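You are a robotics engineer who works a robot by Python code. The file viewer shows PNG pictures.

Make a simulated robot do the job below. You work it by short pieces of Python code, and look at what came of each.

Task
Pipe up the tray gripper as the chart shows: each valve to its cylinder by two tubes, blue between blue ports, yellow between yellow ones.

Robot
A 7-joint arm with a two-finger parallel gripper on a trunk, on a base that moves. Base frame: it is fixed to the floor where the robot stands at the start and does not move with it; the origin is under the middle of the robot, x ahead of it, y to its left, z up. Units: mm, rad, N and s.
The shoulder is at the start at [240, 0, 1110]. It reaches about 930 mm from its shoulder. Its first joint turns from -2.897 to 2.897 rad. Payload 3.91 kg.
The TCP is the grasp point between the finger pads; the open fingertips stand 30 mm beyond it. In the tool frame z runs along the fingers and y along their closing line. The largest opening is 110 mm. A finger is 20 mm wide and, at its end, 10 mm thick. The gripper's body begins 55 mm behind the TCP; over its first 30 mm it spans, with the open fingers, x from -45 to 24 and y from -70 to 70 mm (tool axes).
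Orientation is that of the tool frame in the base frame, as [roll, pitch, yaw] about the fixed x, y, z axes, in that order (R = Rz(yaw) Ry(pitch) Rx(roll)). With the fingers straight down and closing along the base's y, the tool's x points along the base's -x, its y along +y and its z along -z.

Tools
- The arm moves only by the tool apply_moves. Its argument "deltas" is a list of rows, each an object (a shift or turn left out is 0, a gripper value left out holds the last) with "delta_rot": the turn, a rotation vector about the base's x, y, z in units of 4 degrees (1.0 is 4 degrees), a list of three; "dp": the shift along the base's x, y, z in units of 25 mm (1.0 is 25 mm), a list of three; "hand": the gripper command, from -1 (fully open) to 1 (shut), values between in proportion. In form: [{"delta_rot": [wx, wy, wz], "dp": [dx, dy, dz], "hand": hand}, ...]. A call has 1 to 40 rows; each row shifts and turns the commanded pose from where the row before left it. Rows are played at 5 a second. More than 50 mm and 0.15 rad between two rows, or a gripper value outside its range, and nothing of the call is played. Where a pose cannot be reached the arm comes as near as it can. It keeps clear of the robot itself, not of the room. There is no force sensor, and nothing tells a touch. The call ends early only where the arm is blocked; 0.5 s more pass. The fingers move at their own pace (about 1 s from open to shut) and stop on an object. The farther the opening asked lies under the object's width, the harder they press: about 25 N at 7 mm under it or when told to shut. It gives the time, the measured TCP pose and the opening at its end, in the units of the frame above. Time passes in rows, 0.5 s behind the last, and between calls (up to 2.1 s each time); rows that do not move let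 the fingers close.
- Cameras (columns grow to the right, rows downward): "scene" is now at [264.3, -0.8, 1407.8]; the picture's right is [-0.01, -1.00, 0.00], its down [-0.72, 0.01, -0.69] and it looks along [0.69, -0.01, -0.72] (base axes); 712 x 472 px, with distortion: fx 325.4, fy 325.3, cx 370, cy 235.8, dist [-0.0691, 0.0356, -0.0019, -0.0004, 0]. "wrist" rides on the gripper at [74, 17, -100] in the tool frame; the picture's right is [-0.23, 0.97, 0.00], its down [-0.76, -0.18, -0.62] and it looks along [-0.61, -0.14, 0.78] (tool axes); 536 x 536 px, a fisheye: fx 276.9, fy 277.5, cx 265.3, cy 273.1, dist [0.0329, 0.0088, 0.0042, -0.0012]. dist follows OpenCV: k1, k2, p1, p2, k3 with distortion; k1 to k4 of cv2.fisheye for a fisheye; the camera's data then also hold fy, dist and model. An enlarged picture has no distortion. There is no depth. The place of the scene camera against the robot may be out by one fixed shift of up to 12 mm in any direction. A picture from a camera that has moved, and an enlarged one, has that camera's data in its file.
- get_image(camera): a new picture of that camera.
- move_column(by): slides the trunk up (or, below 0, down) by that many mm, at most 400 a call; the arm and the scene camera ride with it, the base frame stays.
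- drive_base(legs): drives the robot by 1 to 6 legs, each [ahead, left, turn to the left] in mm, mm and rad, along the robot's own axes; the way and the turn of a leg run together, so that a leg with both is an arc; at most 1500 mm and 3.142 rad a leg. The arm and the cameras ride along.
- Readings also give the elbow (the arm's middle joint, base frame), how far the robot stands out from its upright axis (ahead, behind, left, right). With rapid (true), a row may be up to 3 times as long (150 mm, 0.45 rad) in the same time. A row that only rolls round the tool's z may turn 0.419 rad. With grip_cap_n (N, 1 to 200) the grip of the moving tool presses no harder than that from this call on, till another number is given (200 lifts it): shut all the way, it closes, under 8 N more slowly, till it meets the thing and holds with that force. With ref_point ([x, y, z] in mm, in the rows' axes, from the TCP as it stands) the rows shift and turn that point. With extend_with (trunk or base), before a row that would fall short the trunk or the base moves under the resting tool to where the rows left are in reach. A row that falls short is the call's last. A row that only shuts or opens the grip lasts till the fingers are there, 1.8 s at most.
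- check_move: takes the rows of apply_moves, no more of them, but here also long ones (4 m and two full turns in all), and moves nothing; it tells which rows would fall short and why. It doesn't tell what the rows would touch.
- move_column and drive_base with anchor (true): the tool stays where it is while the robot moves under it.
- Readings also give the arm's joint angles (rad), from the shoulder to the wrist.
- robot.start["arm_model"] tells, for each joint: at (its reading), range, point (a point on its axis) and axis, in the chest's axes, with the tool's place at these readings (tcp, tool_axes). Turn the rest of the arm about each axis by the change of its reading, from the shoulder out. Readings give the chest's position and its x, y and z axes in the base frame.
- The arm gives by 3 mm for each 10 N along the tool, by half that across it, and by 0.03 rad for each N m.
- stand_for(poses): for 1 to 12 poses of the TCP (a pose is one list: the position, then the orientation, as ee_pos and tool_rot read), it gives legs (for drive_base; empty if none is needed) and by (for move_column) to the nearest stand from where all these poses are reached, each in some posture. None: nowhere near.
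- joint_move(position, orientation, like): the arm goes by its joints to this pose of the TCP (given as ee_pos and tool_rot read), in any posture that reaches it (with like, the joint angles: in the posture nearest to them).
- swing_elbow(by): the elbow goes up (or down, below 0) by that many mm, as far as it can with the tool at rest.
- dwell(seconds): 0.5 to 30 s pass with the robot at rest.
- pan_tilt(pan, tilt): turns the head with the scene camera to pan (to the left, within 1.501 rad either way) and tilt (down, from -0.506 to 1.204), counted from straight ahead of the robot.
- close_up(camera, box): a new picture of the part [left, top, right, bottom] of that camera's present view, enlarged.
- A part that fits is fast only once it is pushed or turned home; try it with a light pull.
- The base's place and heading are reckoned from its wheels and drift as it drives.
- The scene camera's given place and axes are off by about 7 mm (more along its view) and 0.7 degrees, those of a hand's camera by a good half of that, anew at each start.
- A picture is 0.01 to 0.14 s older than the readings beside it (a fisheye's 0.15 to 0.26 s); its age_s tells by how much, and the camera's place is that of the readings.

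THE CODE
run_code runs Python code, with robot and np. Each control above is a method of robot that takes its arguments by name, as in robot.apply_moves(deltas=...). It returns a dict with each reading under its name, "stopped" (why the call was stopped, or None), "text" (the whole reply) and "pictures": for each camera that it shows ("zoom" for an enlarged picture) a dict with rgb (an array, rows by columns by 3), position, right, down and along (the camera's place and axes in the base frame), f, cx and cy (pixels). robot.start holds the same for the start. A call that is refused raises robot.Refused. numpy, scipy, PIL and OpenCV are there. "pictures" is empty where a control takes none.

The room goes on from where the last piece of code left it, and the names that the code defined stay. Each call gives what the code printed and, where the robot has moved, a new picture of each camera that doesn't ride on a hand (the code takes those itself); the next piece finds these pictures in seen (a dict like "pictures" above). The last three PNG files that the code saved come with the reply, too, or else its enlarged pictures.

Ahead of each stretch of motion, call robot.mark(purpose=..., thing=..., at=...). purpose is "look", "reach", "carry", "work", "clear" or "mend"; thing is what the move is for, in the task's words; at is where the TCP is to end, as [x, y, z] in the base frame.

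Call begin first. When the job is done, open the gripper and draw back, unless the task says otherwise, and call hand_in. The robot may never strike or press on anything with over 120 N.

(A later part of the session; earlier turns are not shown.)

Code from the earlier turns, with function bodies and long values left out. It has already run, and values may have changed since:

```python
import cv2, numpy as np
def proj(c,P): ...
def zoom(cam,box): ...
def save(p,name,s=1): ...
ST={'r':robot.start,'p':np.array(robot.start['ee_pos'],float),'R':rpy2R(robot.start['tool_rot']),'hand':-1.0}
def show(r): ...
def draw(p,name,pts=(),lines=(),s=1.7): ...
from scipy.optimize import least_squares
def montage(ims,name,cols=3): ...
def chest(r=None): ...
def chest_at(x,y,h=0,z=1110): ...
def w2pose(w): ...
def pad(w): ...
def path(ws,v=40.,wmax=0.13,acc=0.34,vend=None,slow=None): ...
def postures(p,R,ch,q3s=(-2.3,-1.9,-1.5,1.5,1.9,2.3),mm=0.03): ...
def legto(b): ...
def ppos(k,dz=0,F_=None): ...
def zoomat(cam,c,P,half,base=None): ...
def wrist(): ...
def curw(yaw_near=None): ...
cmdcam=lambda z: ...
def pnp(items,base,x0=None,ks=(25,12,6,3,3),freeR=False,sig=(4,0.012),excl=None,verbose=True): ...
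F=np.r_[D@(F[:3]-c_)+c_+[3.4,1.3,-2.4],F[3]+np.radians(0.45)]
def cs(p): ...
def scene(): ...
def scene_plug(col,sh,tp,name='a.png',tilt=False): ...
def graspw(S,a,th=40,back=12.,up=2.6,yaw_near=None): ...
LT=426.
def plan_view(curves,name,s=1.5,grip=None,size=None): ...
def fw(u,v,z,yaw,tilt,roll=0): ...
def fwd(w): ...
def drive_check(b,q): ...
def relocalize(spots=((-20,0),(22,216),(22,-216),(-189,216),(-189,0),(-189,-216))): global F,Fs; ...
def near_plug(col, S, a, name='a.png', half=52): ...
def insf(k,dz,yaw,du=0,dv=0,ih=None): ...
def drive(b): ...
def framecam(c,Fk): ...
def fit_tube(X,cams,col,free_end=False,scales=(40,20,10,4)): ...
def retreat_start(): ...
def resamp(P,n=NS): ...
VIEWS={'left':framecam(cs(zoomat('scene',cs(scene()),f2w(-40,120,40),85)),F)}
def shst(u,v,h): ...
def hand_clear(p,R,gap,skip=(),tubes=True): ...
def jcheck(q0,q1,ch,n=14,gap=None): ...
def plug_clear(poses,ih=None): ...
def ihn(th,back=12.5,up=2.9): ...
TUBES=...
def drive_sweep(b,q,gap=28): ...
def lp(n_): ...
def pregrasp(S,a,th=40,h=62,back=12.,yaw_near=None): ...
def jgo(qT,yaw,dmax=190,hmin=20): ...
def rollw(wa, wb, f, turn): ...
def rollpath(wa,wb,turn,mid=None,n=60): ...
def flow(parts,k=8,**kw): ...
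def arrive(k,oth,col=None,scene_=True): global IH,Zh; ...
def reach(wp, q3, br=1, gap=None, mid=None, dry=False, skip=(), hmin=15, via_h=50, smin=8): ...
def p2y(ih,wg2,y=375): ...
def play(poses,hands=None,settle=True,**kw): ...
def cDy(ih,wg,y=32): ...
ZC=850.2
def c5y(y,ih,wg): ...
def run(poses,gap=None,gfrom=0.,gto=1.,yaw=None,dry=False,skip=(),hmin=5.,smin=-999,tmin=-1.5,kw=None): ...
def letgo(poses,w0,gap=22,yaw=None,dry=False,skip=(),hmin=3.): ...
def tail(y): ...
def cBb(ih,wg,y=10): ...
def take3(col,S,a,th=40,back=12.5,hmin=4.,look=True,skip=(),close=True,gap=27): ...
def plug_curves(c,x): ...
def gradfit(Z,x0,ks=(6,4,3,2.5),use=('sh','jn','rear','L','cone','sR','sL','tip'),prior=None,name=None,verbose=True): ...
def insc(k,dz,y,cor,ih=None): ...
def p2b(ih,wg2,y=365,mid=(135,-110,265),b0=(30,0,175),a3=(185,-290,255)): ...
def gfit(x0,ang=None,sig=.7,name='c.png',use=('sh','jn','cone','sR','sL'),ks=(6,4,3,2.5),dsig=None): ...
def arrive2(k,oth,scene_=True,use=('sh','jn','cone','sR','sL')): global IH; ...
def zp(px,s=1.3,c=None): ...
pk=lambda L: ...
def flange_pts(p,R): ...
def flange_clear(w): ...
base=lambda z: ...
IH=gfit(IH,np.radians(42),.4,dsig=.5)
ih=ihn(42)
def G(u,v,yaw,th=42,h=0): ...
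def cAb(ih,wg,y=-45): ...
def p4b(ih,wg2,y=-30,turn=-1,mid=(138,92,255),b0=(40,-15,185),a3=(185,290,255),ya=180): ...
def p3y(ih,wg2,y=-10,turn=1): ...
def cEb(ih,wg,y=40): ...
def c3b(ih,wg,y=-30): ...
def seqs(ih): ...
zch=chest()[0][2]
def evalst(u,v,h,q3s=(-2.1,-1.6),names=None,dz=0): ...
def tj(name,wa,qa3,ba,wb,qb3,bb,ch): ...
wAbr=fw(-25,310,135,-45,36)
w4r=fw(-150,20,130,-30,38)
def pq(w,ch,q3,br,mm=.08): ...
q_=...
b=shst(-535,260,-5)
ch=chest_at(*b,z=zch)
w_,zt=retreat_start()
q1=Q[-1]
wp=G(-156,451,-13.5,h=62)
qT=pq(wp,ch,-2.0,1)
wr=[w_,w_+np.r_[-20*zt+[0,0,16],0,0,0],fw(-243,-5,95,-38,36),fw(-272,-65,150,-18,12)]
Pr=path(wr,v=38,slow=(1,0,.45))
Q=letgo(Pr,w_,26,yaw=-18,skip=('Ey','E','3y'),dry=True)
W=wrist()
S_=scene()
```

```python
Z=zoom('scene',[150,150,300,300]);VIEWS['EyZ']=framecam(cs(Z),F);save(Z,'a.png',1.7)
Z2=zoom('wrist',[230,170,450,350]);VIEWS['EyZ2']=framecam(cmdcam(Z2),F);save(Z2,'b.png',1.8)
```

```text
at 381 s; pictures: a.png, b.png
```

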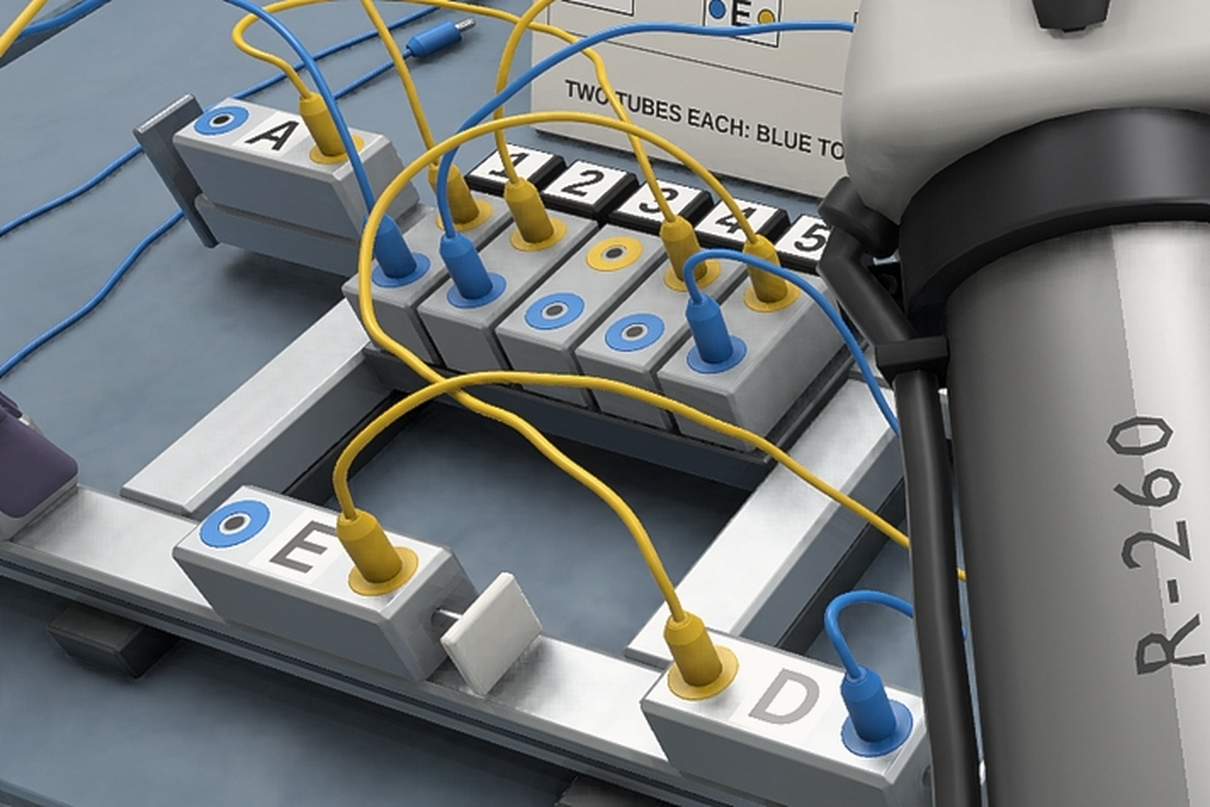

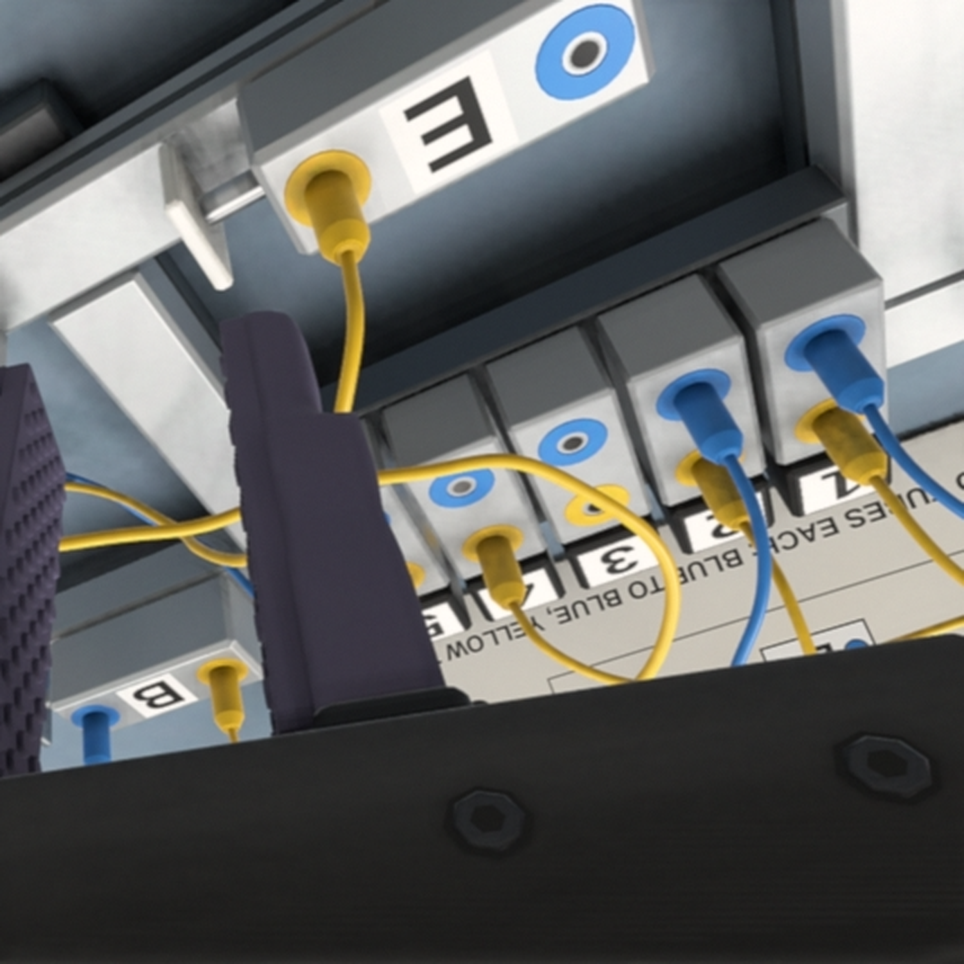

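```python
from scipy.spatial import cKDTree
def fit_picks(X0,views,free_end=False,sw=3.,s=None):
    # views: (camera, list of polylines in its pixels); every picked point must lie on the tube's projection
    l=LT/(len(X0)-1);X=X0.copy();n=len(X)
    PK=[(c,np.vstack([resamp(np.c_[np.array(p,float),np.zeros(len(p))],3*len(p))[:,:2] for p in L])) for c,L in views]
    def f(y):
        P=np.vstack([X[0],y.reshape(-1,3),X[-1]]);E=np.diff(P,axis=0);T=np.vstack([[0,0,1],E/np.linalg.norm(E,axis=1,keepdims=True)]+([] if free_end else [[0,0,-1]]));r=[]
        for c,pk in PK:
            uv=proj(c,P);A,B=uv[:-1],uv[1:];D=B-A;t=np.clip(((pk[:,None]-A)*D).sum(2)/(D*D).sum(1),0,1);dd=np.linalg.norm(pk[:,None]-A-t[...,None]*D,axis=2);j=dd.argmin(1);r.append(dd.min(1)*np.linalg.norm(P[j]-c['position'],axis=1)/c['f'])
        return np.concatenate(r+[(np.linalg.norm(E,axis=1)-l)*1.5,np.diff(T,axis=0).ravel()*sw,(P-X0).ravel()*.01])
    o=least_squares(f,X[1:-1].ravel(),max_nfev=60);return np.vstack([X[0],o.x.reshape(-1,3),X[-1]])
a_=lambda L,s:[np.array(L,float)/s]
v5=[(VIEWS['EyZ'],a_([(680,615),(655,560),(615,498),(555,458),(510,418),(460,398),(400,355),(370,325),(365,270),(385,205),(430,155),(490,122),(550,117),(630,130),(690,162),(730,205),(753,235)],1.7)),
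    (VIEWS['EyZ2'],a_([(60,545),(150,535),(240,517)],1.8)+a_([(380,478),(450,465),(520,461),(590,492),(650,538),(673,600),(662,650),(645,678)],1.8))]
X5=fit_picks(resamp(np.array([[-189,-180,30],[-180,-150,62],[-160,-90,62],[-135,-25,68],[-90,5,85],[-45,-12,95],[-12,-55,80],[0,-84,30]]),22),v5);print(X5[::2].round().astype(int).tolist())
v3=[(VIEWS['EyZ'],a_([(350,512),(342,470),(370,428),(430,392),(500,376),(580,380),(660,400),(750,437),(830,490),(905,540)],1.7)),(VIEWS['EyZ2'],a_([(348,255),(357,320),(343,410)],1.8)+a_([(240,560),(195,548),(150,518),(110,495),(70,484)],1.8))]
X3=fit_picks(resamp(np.array([[-189,-36,30],[-180,-45,62],[-150,-70,75],[-120,-120,55],[-100,-180,0],[-80,-235,-45],[-50,-285,-75],[-16,-318,-86]]),22),v3,free_end=True);print(X3[::2].round().astype(int).tolist())
TUBES['5y']=X5;TUBES['3y']=X3
montage([draw(VIEWS[v],None,lines=[proj(VIEWS[v],TUBES[k]) for k in ('3y','5y','2b','5b')],s=1.15) for v in('EyZ','EyZ2')],'a.png',2)
plan_view([(X,(255,0,0) if k=='5y' else (0,150,0) if k=='3y' else (120,120,120)) for k,X in TUBES.items()],'b.png',s=1.3);
```

```text
[[-189, -180, 30], [-177, -166, 62], [-167, -131, 72], [-154, -95, 71], [-147, -57, 71], [-134, -21, 74], [-105, -1, 88], [-73, -9, 106], [-48, -36, 114], [-22, -60, 98], [-6, -76, 67], [0, -84, 30]]
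[[-189, -36, 30], [-185, -49, 64], [-158, -71, 79], [-130, -95, 69], [-109, -119, 46], [-94, -143, 19], [-86, -164, -13], [-79, -188, -43], [-73, -218, -65], [-56, -252, -75], [-36, -285, -81], [-16, -318, -86]]
at 381 s; pictures: a.png, b.png
```

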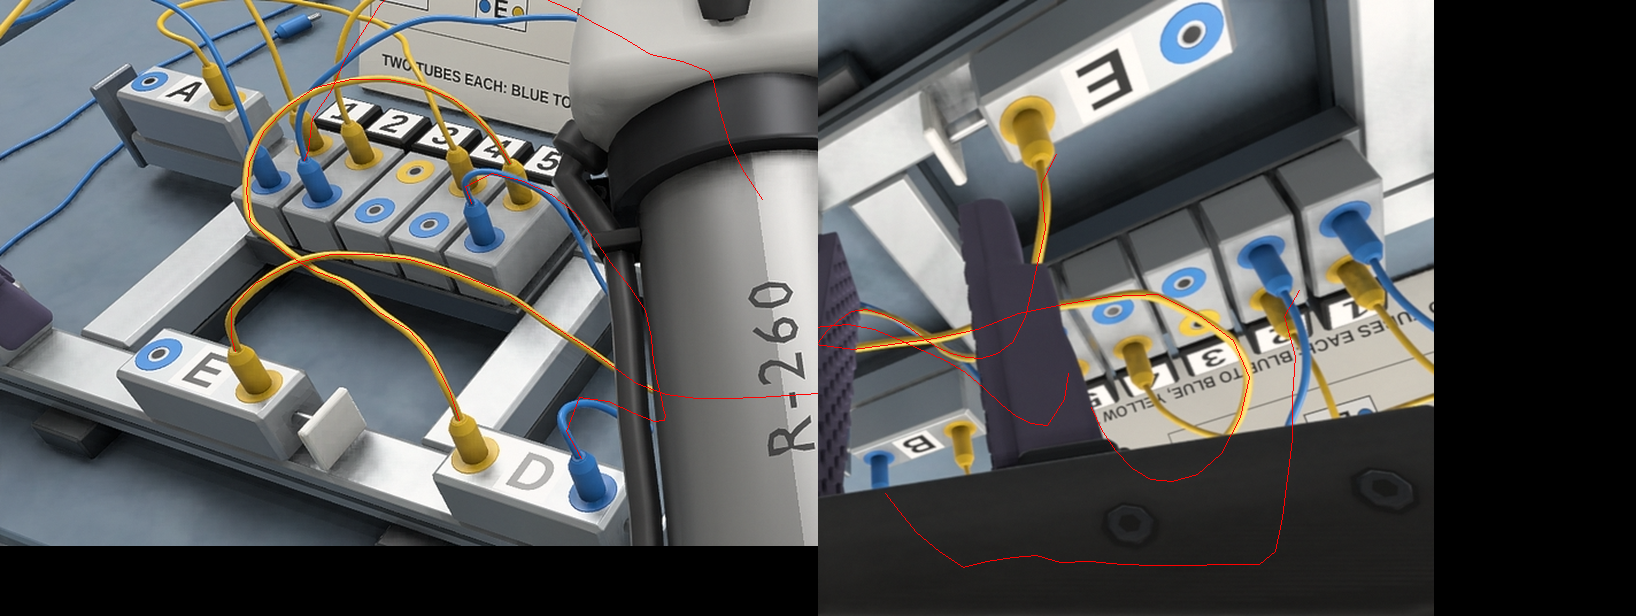

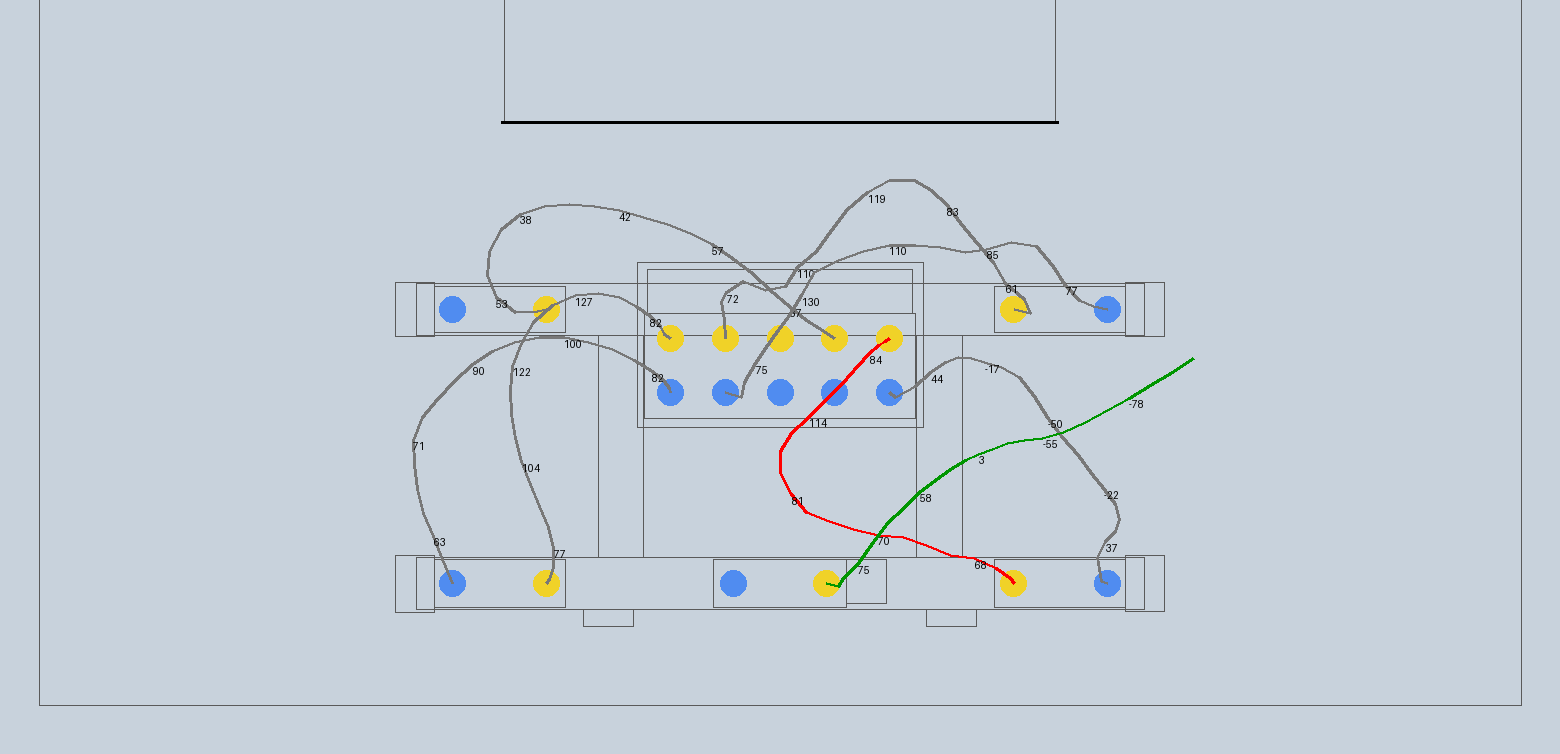

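```python
b=shst(-535,260,-5);q1=np.array(ST['r']['joint angles']);print(drive_sweep(b,q1,26))
robot.mark(purpose='reach',thing="blue tube's first plug (for cylinder A)",at=[float(v) for v in w2pose(G(-156,451,-13.5))[0]])
r=drive(b);show(r);relocalize();ZP=F[2]-86.5;print(F,ZP,ZC,fwd(curw()))
```

```text
(((127.3, 'tip', 'plug Cb', 10), 241.8, (108, 'tip', '1b', 10)), (np.float64(265.91792711730636), 'flange', 'C'), (110, 'finger', '1b'))
t 387.9 pos [682.5, 563.6, 1120.4] rot [-3.138, 0.215, 2.525] gap 25.5 q [-0.037, 2.011, -1.562, 1.607, -1.29, 1.709, -0.843] elbow [661.2, 227.6, 1307.3] chest [239.0, 159.9, 1154.8] stopped None
  base [97.2, 155.1, 0.044]
t 387.9 pos [682.5, 563.6, 1120.4] rot [-3.138, 0.215, 2.525] gap 25.5 q [-0.037, 2.011, -1.562, 1.607, -1.29, 1.709, -0.843] elbow [661.2, 227.6, 1307.3] chest [239.0, 159.9, 1154.8] stopped None
rings ['3b', '3y', 'Eb'] worst 0.05 moved [-6.726 21.039  0.     0.009]
robot in frame coordinates [-776.  273.] -4.2
[899.551 -25.929 940.104   0.117] 853.6037816074006 850.2 [-141.1  605.9  151.2  -42.1   12.3   -0.2]
at 388 s; pictures: scene, 1248_zoom.png, 1249_zoom.png, 1250_zoom.png
```

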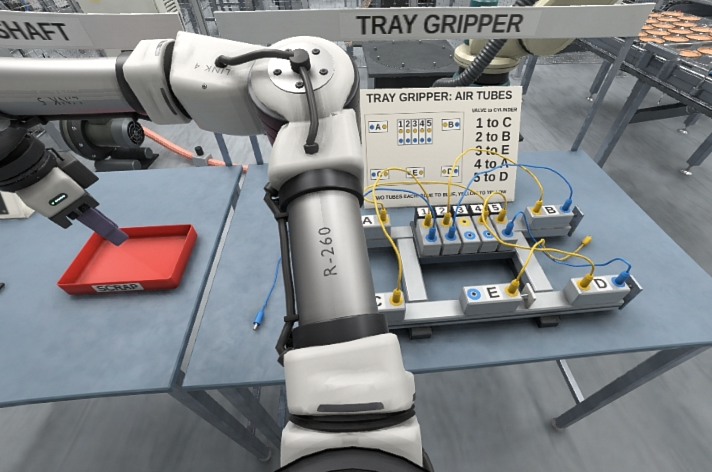

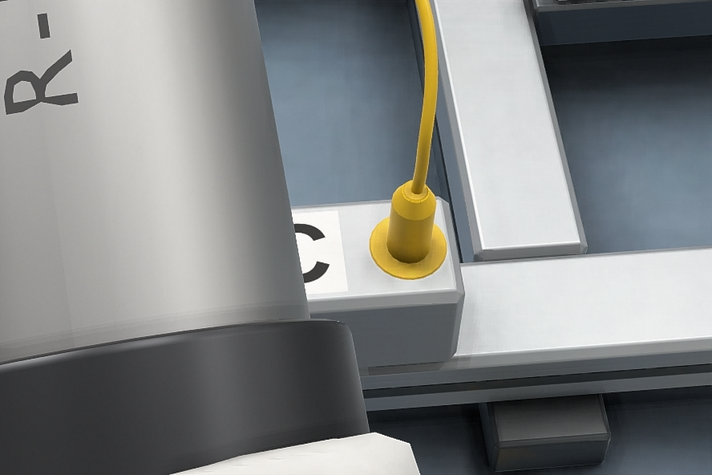

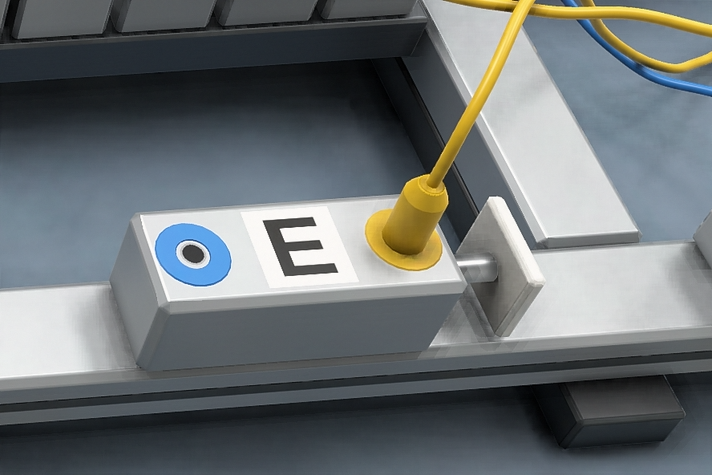

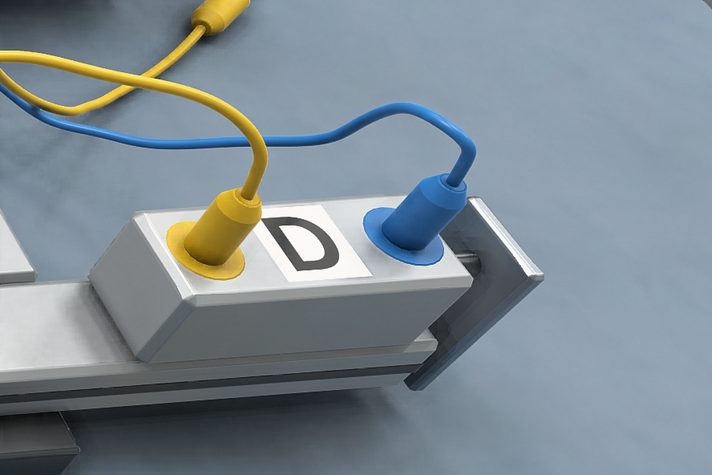

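```python
S_=scene();c0=cs(S_)
its=[(k,zoomat('scene',c0,ppos(k),39)) for k in ('Cy','Eb','3b','3y','Ey','Dy','Db','Bb','By','1b')];xx=pnp(its,cs,ks=(8,4,3),sig=(3,0.01))[0]
VIEWS['L0']=framecam(c0,F);Z=zoom('scene',[350,140,650,330]);VIEWS['L0z']=framecam(cs(Z),F)
draw(VIEWS['L0z'],'b.png',lines=[proj(VIEWS['L0z'],TUBES[k]) for k in TUBES],s=1.8)
Sn,an=lp('L1n');Sn,an=scene_plug('b',proj(c0,Sn),proj(c0,Sn+14*an))
```

```text
pnp [-0.092  0.098  0.182 -0.     0.    -0.   ] [('Cy', 89, 0.12), ('Eb', 110, 0.13), ('3b', 96, 0.11), ('3y', 91, 0.26), ('Ey', 88, 0.26), ('Dy', 86, 0.16), ('Db', 87, 0.13), ('Bb', 68, 0.11), ('By', 68, 0.08), ('1b', 78, 0.16)]
plug [679.435 403.838 853.604] az 174.1 el 0.0 e 0.14 frame [-168.  453.  -86.]
at 388 s; pictures: b.png, a.png
```

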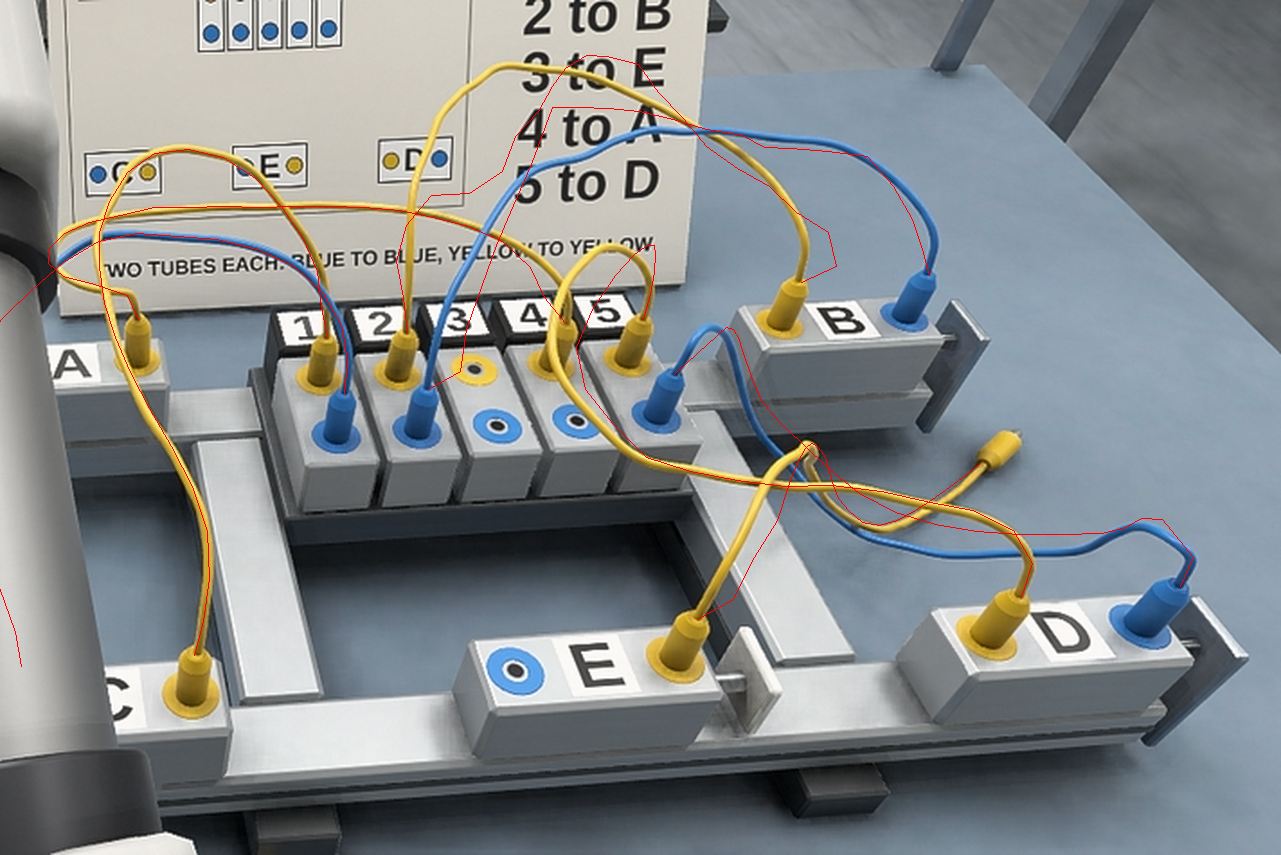

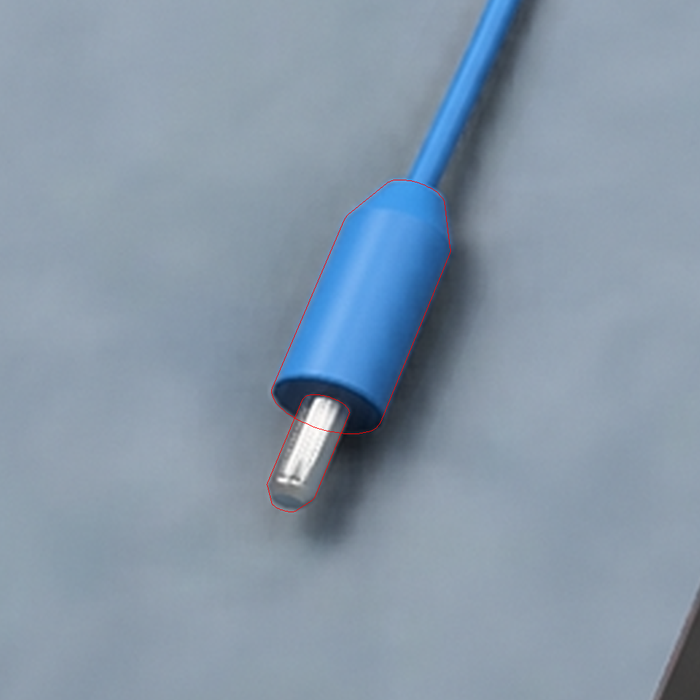

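```python
L0=VIEWS['L0z']
TUBES['5y']=fit_picks(TUBES['5y'],v5+[(L0,a_([(1020,590),(1030,558),(990,518),(920,498),(830,487),(740,478),(650,462),(595,420),(558,372),(555,320),(575,272),(610,247),(642,265),(648,310)],1.8))])
TUBES['3y']=fit_picks(TUBES['3y'],v3+[(L0,a_([(700,613),(735,550),(770,480),(805,446),(812,475),(835,510),(875,528),(925,510),(980,467)],1.8))],free_end=True)
TUBES['2b']=fit_picks(resamp(np.array([[22,-252,30],[34,-243,65],[60,-205,85],[78,-150,90],[72,-80,100],[42,-10,100],[0,28,85],[-34,40,58],[-42,42,30]]),22),[(L0,a_([(928,272),(934,235),(905,185),(860,152),(790,137),(700,131),(640,133),(580,158),(530,175),(490,225),(450,300),(430,385)],1.8)),(VIEWS['EyZ'],a_([(448,235),(443,180),(470,120),(530,75),(600,37),(660,28),(740,30),(850,26)],1.7)),(VIEWS['yS'],a_([(322,208),(322,190),(305,168),(280,155),(250,153),(220,152)],1))])
TUBES['2y']=fit_tube(resamp(np.array([[22,-180,30],[30,-177,58],[70,-155,75],[110,-110,95],[115,-55,118],[85,0,115],[45,32,90],[10,42,58],[0,42,30]]),22),[L0,VIEWS['yS'],VIEWS['EyZ']],'y',scales=(10,6,4))
TUBES['5b']=fit_tube(TUBES['5b'],[L0,VIEWS['yS']],'b',scales=(6,4))
for k in ('5y','3y','2b','2y'): print(k,TUBES[k][::2].round().astype(int).tolist())
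draw(L0,'b.png',lines=[proj(L0,TUBES[k]) for k in TUBES],s=1.8)
th=42;ih=ihn(th);wg=graspw(Sn,an,th,12.5,2.9,yaw_near=0);wp=pregrasp(Sn,an,th,62,yaw_near=0);qT=pq(wp,chest(),-2.0,1)
r=jgo(qT,fwd(wp)[3]);S2,a2=near_plug('b',Sn,an,name='c.png')
```

```text
5y [[-189, -180, 30], [-177, -166, 63], [-167, -131, 73], [-154, -94, 71], [-147, -56, 71], [-134, -20, 73], [-104, 2, 84], [-68, 1, 97], [-37, -19, 103], [-14, -47, 91], [-3, -72, 65], [0, -84, 30]]
3y [[-189, -36, 30], [-179, -49, 64], [-148, -71, 74], [-127, -102, 66], [-106, -124, 41], [-93, -148, 13], [-84, -166, -17], [-75, -188, -47], [-68, -217, -72], [-55, -252, -84], [-39, -287, -86], [-16, -318, -86]]
2b [[22, -252, 30], [42, -245, 62], [56, -215, 84], [71, -180, 89], [86, -144, 86], [83, -105, 90], [65, -71, 95], [42, -41, 103], [24, -6, 103], [-2, 18, 87], [-29, 37, 66], [-42, 42, 30]]
2y [[22, -180, 30], [34, -174, 61], [65, -158, 74], [92, -134, 84], [110, -104, 94], [112, -72, 111], [112, -36, 118], [92, -4, 118], [69, 22, 104], [41, 37, 87], [11, 43, 65], [0, 42, 30]]
{'dev': 10, 'sink': 0, 'tubes': (66, 'fore', '1y'), 'hand': ((100.2, 'body', 'pA', 23), 62.7, (90, 'body', '1b', 23)), 'len': 249, 'arm': 116}
t 389.9 pos [726.0, 399.5, 939.5] rot [3.141, -0.835, 3.04] gap 25.5 q [0.33, 1.723, -1.953, 1.447, -0.595, 1.588, -2.08] elbow [693.1, 97.2, 1194.0] chest [238.2, 159.8, 1152.2] stopped None
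   wanted [ 0.313  1.752 -2.     1.447 -0.557  1.568 -2.11 ] err [0.522 0.319 1.181]
plug [676.009 398.215 854.097] az 175.2 el -1.4 e 0.10 n 229 frame [-173.  447.  -86.]
at 390 s; pictures: scene, b.png, c.png
```

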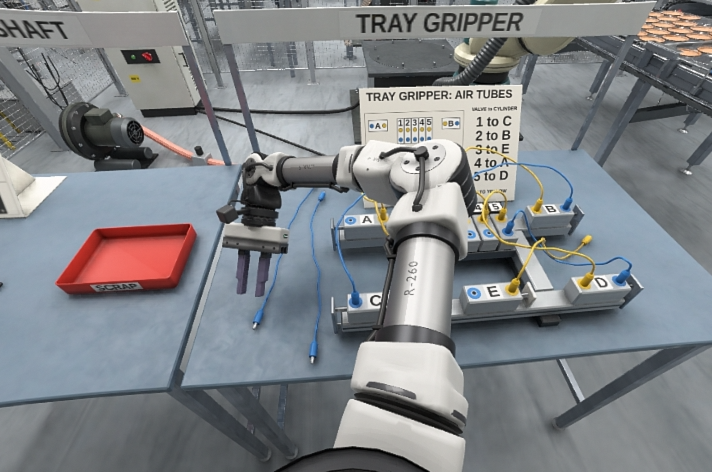

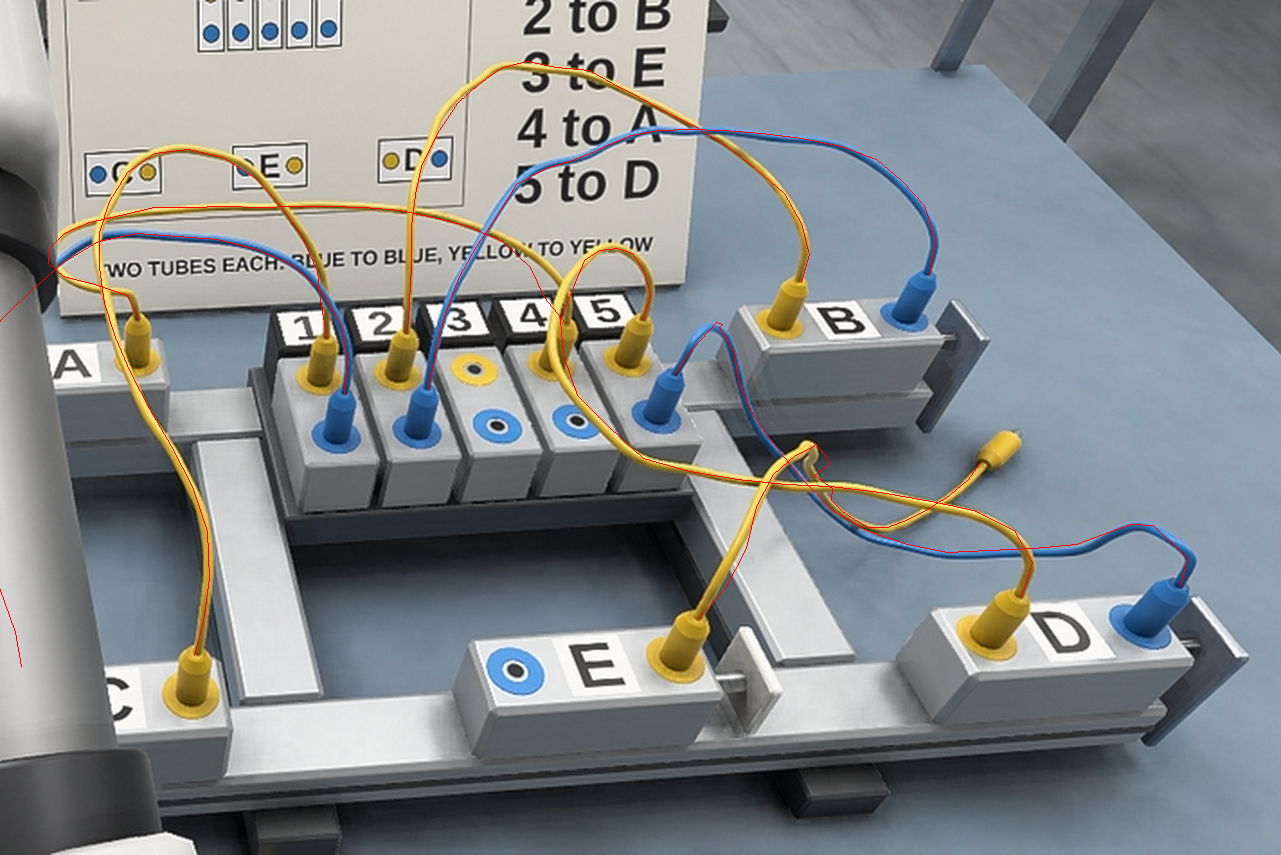

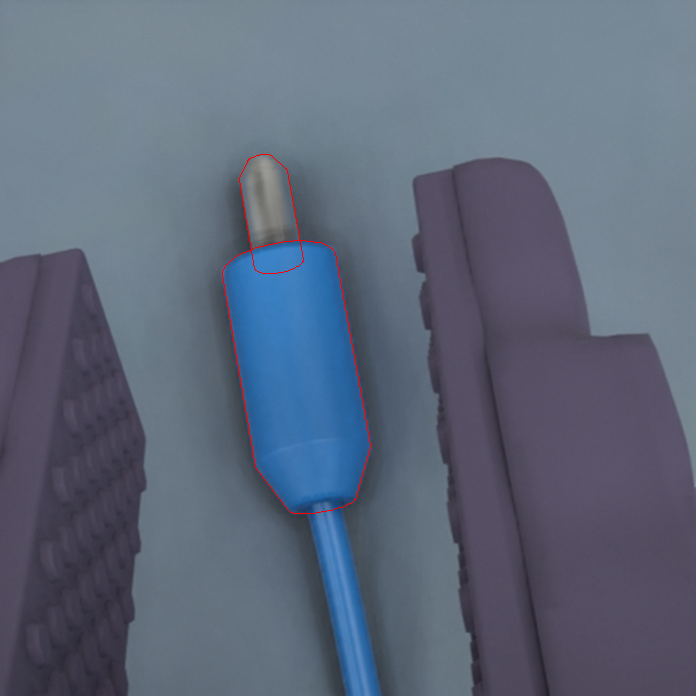

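```python
x=take3('b',S2,a2,th,look=False);IH=gfit(IH,np.radians(42),.35)
wg=curw();y=-48;P=path([wg]+cAb(IH,wg,y),v=40,slow=(1,1,.45));print(plug_clear(P[2:]));Q=run(P,yaw=y,dry=True)
for y_ in (-40,-48,-56,-64): print(y_,[hand_clear(*w2pose(pad(insf('Ab',dz,y_))),g,('A',)) for dz,g in((0,20),(26,13))])
```

```text
rows 7 | sim err 0.0 marg [2.53 0.45 0.55 1.11 2.2  0.42 0.88] end [ 0.32  1.64 -2.02  1.46 -0.67  1.52 -2.12] 
  hand (92.5, 'body', 'pA', 3) table 1.0 tubes (90, 'body', '1b', 0) | arm 69 ('flange', 'table') tubes (19, 'fore', '1b') | every row is in reach
t 391.6 pos [709.6, 394.9, 876.9] rot [3.141, -0.839, 3.056] gap 25.5 q [0.319, 1.639, -2.019, 1.461, -0.665, 1.515, -2.115] elbow [694.5, 102.7, 1164.0] chest [239.0, 160.3, 1153.3] stopped None
   err [-0.65  -0.317  0.322] [ 0.029  0.069 -0.131]
in hand: shoulder [ 3.386  0.068 42.509] angle 40.96 side -0.18 | tips 11.7 behind shoulder, axis 5.6 below tips, y at grip 0.12 e 0.29 303
corner z 849.4 last tweak [0. 0. 0.]
t 392.3 pos [709.6, 394.8, 876.9] rot [3.141, -0.839, 3.056] gap 12.8 q [0.319, 1.639, -2.019, 1.461, -0.665, 1.515, -2.115] elbow [691.8, 97.7, 1161.4] chest [239.0, 160.3, 1153.2] stopped None
in hand: shoulder [ 4.717 -0.572 41.912] angle 41.08 side -0.19 | tips 12.1 behind shoulder, axis 4.3 below tips, y at grip -0.51 e 0.32 161
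grad: shoulder [ 5.387 -0.372 40.993] angle 42.2 side 0.1 | behind 11.8 below 3.4 y -0.40 tip [14.458 -0.35  50.991] {'sh': (24, 0.0), 'jn': (14, -0.1), 'cone': (8, -0.0), 'sR': (9, -0.3), 'sL': (10, 0.3)}
(np.float64(12.0), 'A', 18)
rows 21 | sim err 0.0 marg [2.32 0.   0.55 0.62 1.02 0.49 0.89] end [ 0.53  2.1  -1.98  1.94 -1.84  1.41 -0.95] 
  hand (31.0, 'tip', 'A', 20) table 3.7 tubes (9, 'body', '1b', 20) | arm 78 ('flange', 'table') tubes (9, 'body', '1b') | every row is in reach
-40 [((8.0, 'tip', 'pA'), 97.0, (2, 'body', '1b')), ((34.0, 'tip', 'pA'), 123.0, (7, 'body', '1b'))]
-48 [((8.0, 'tip', 'pA'), 97.0, (-1, 'body', '1b')), ((34.0, 'tip', 'pA'), 123.0, (9, 'body', '1b'))]
-56 [((8.0, 'tip', 'pA'), 97.0, (1, 'body', '1b')), ((34.0, 'tip', 'pA'), 123.0, (12, 'body', '1b'))]
-64 [((8.0, 'tip', 'pA'), 97.0, (7, 'body', '1b')), ((34.0, 'tip', 'pA'), 123.0, (22, 'body', '1b'))]
at 392 s; pictures: scene, a.png, b.png, c.png
```

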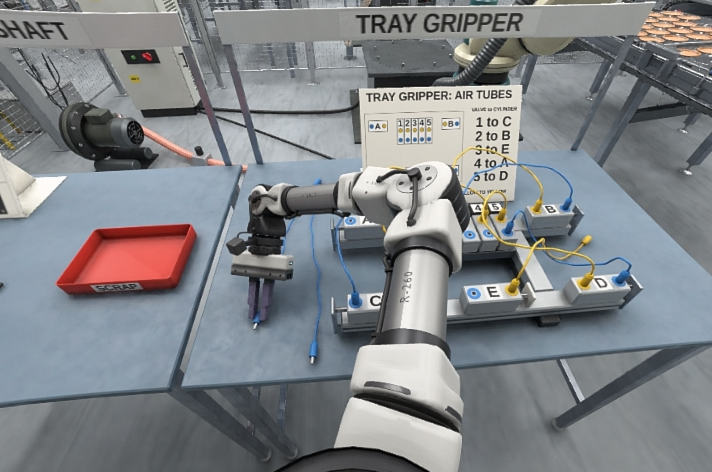

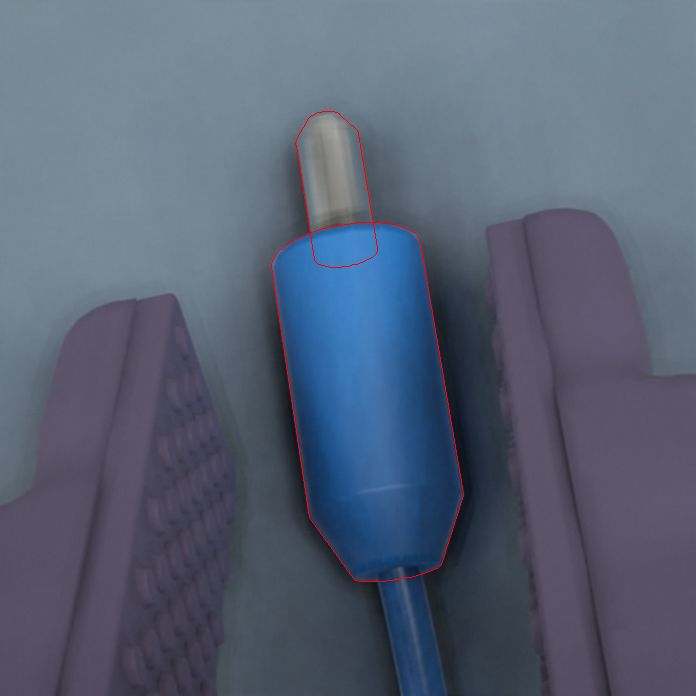

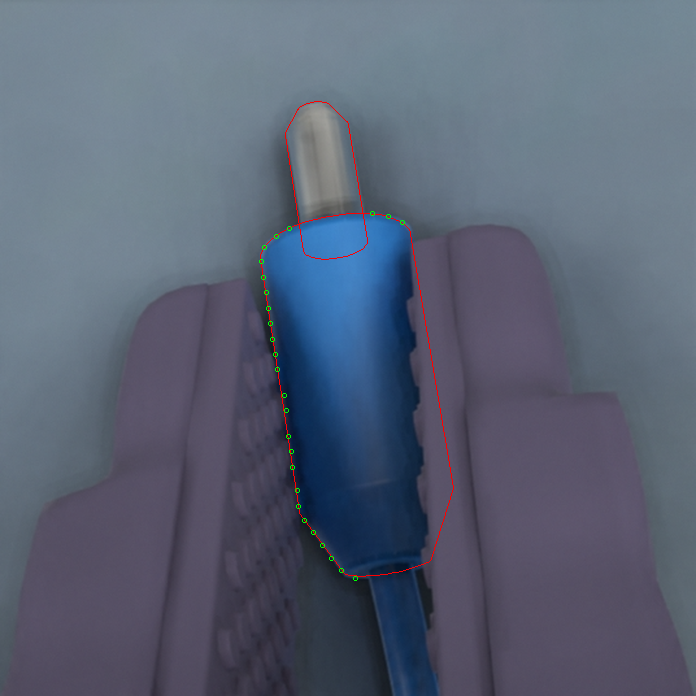

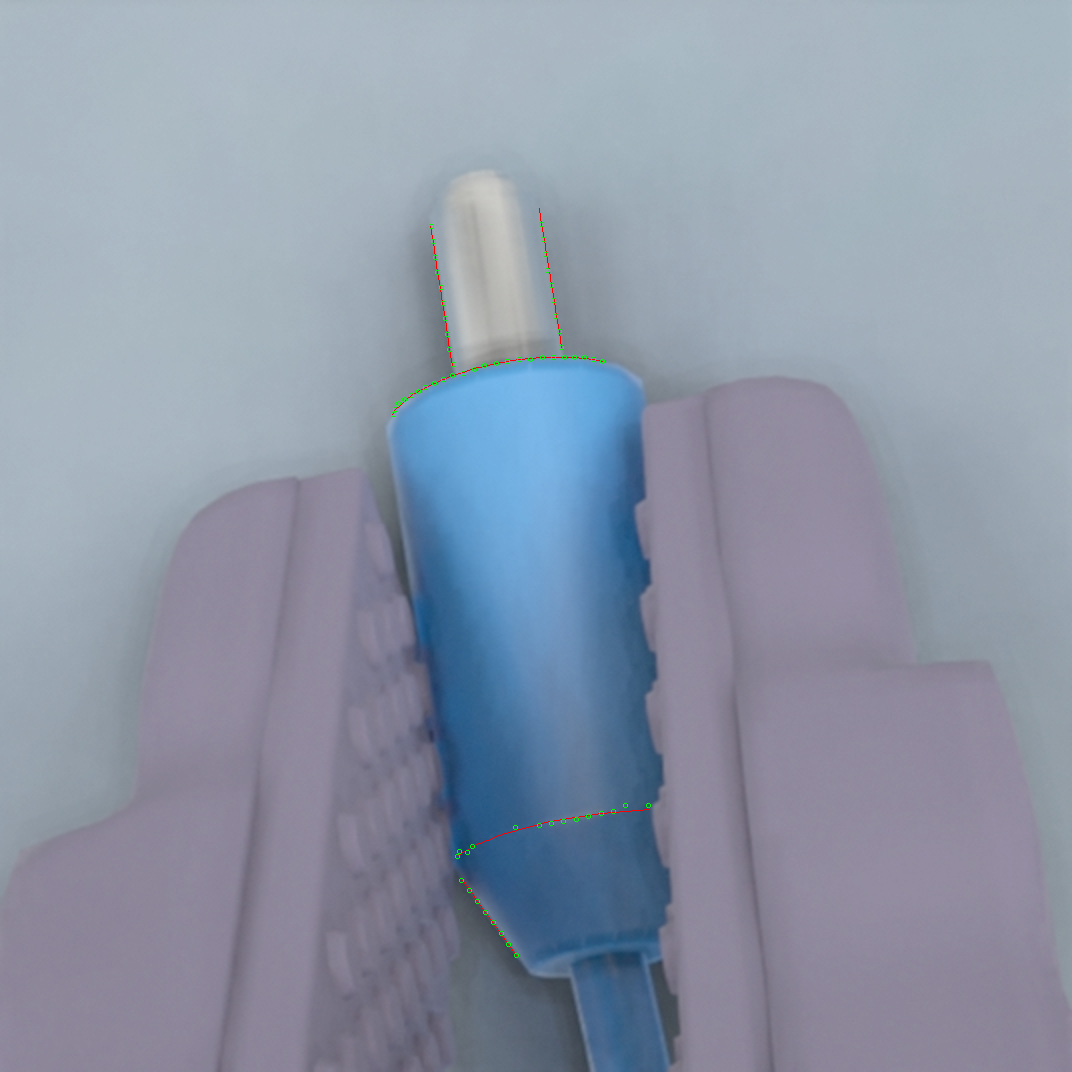

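```python
y=-52;u,v,_,y0=fwd(wg)[:4];ws=[fw(u+3,v,-42,y0,-45),fw(-122,440,45,y0-4,-16),fw(-52,402,90,y+17,16),fw(0,325,88,y+3,38),insf('Ab',60,y,-7,12),insf('Ab',42,y,-3,-2),insf('Ab',26,y,-2,-4)]
P=path([wg]+ws,v=40,slow=(1,1,.45))
robot.mark(purpose='carry',thing="blue tube's first plug to cylinder A's blue port",at=[float(v) for v in P[-1][0]])
r=run(P,yaw=y)
oth=('Ay','1y','1b','2b','3b','3y');d,tip=arrive2('Ab',oth);save(wrist(),'c.png',1.4)
```

```text
rows 21 | sim err 0.0 marg [2.34 0.01 0.55 0.65 1.05 0.49 0.89] end [ 0.51  2.1  -2.    1.92 -1.81  1.44 -0.91] 
  hand (31.0, 'tip', 'A', 20) table 3.8 tubes (9, 'body', '1b', 20) | arm 78 ('flange', 'table') tubes (9, 'body', '1b') | every row is in reach
t 396.9 pos [874.6, 238.0, 999.3] rot [-3.141, 0.733, 2.349] gap 12.8 q [0.583, 1.93, -1.845, 1.918, -1.932, 1.606, -0.958] elbow [647.4, 21.3, 1270.4] chest [238.5, 159.9, 1155.3] stopped None
   err [ 0.299 -1.623 -0.782] [ 0.207  0.103 -0.138]
grad: shoulder [ 6.31  -0.036 38.278] angle 38.8 side -0.1 | behind 10.4 below 0.3 y -0.02 tip [14.774 -0.051 48.795] {'sh': (24, -0.0), 'jn': (18, 0.0), 'cone': (7, 0.5), 'sR': (4, -1.1), 'sL': (9, 0.3)}
pnp [ 1.494  0.571 -2.308  0.006 -0.012  0.003] [('Ab', 111, 0.28), ('Ay', 70, 0.33), ('1y', 83, 0.25), ('1b', 84, 0.17), ('2b', 44, 0.22), ('3b', 32, 0.28), ('3y', 52, 0.46)]
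shoulder - port [-4.707 -0.235 27.424] tip [-4.227 -0.736 13.948] | tool - commanded [-1.373  1.88   0.197]
at 397 s; pictures: scene, b.png, a.png, c.png
```

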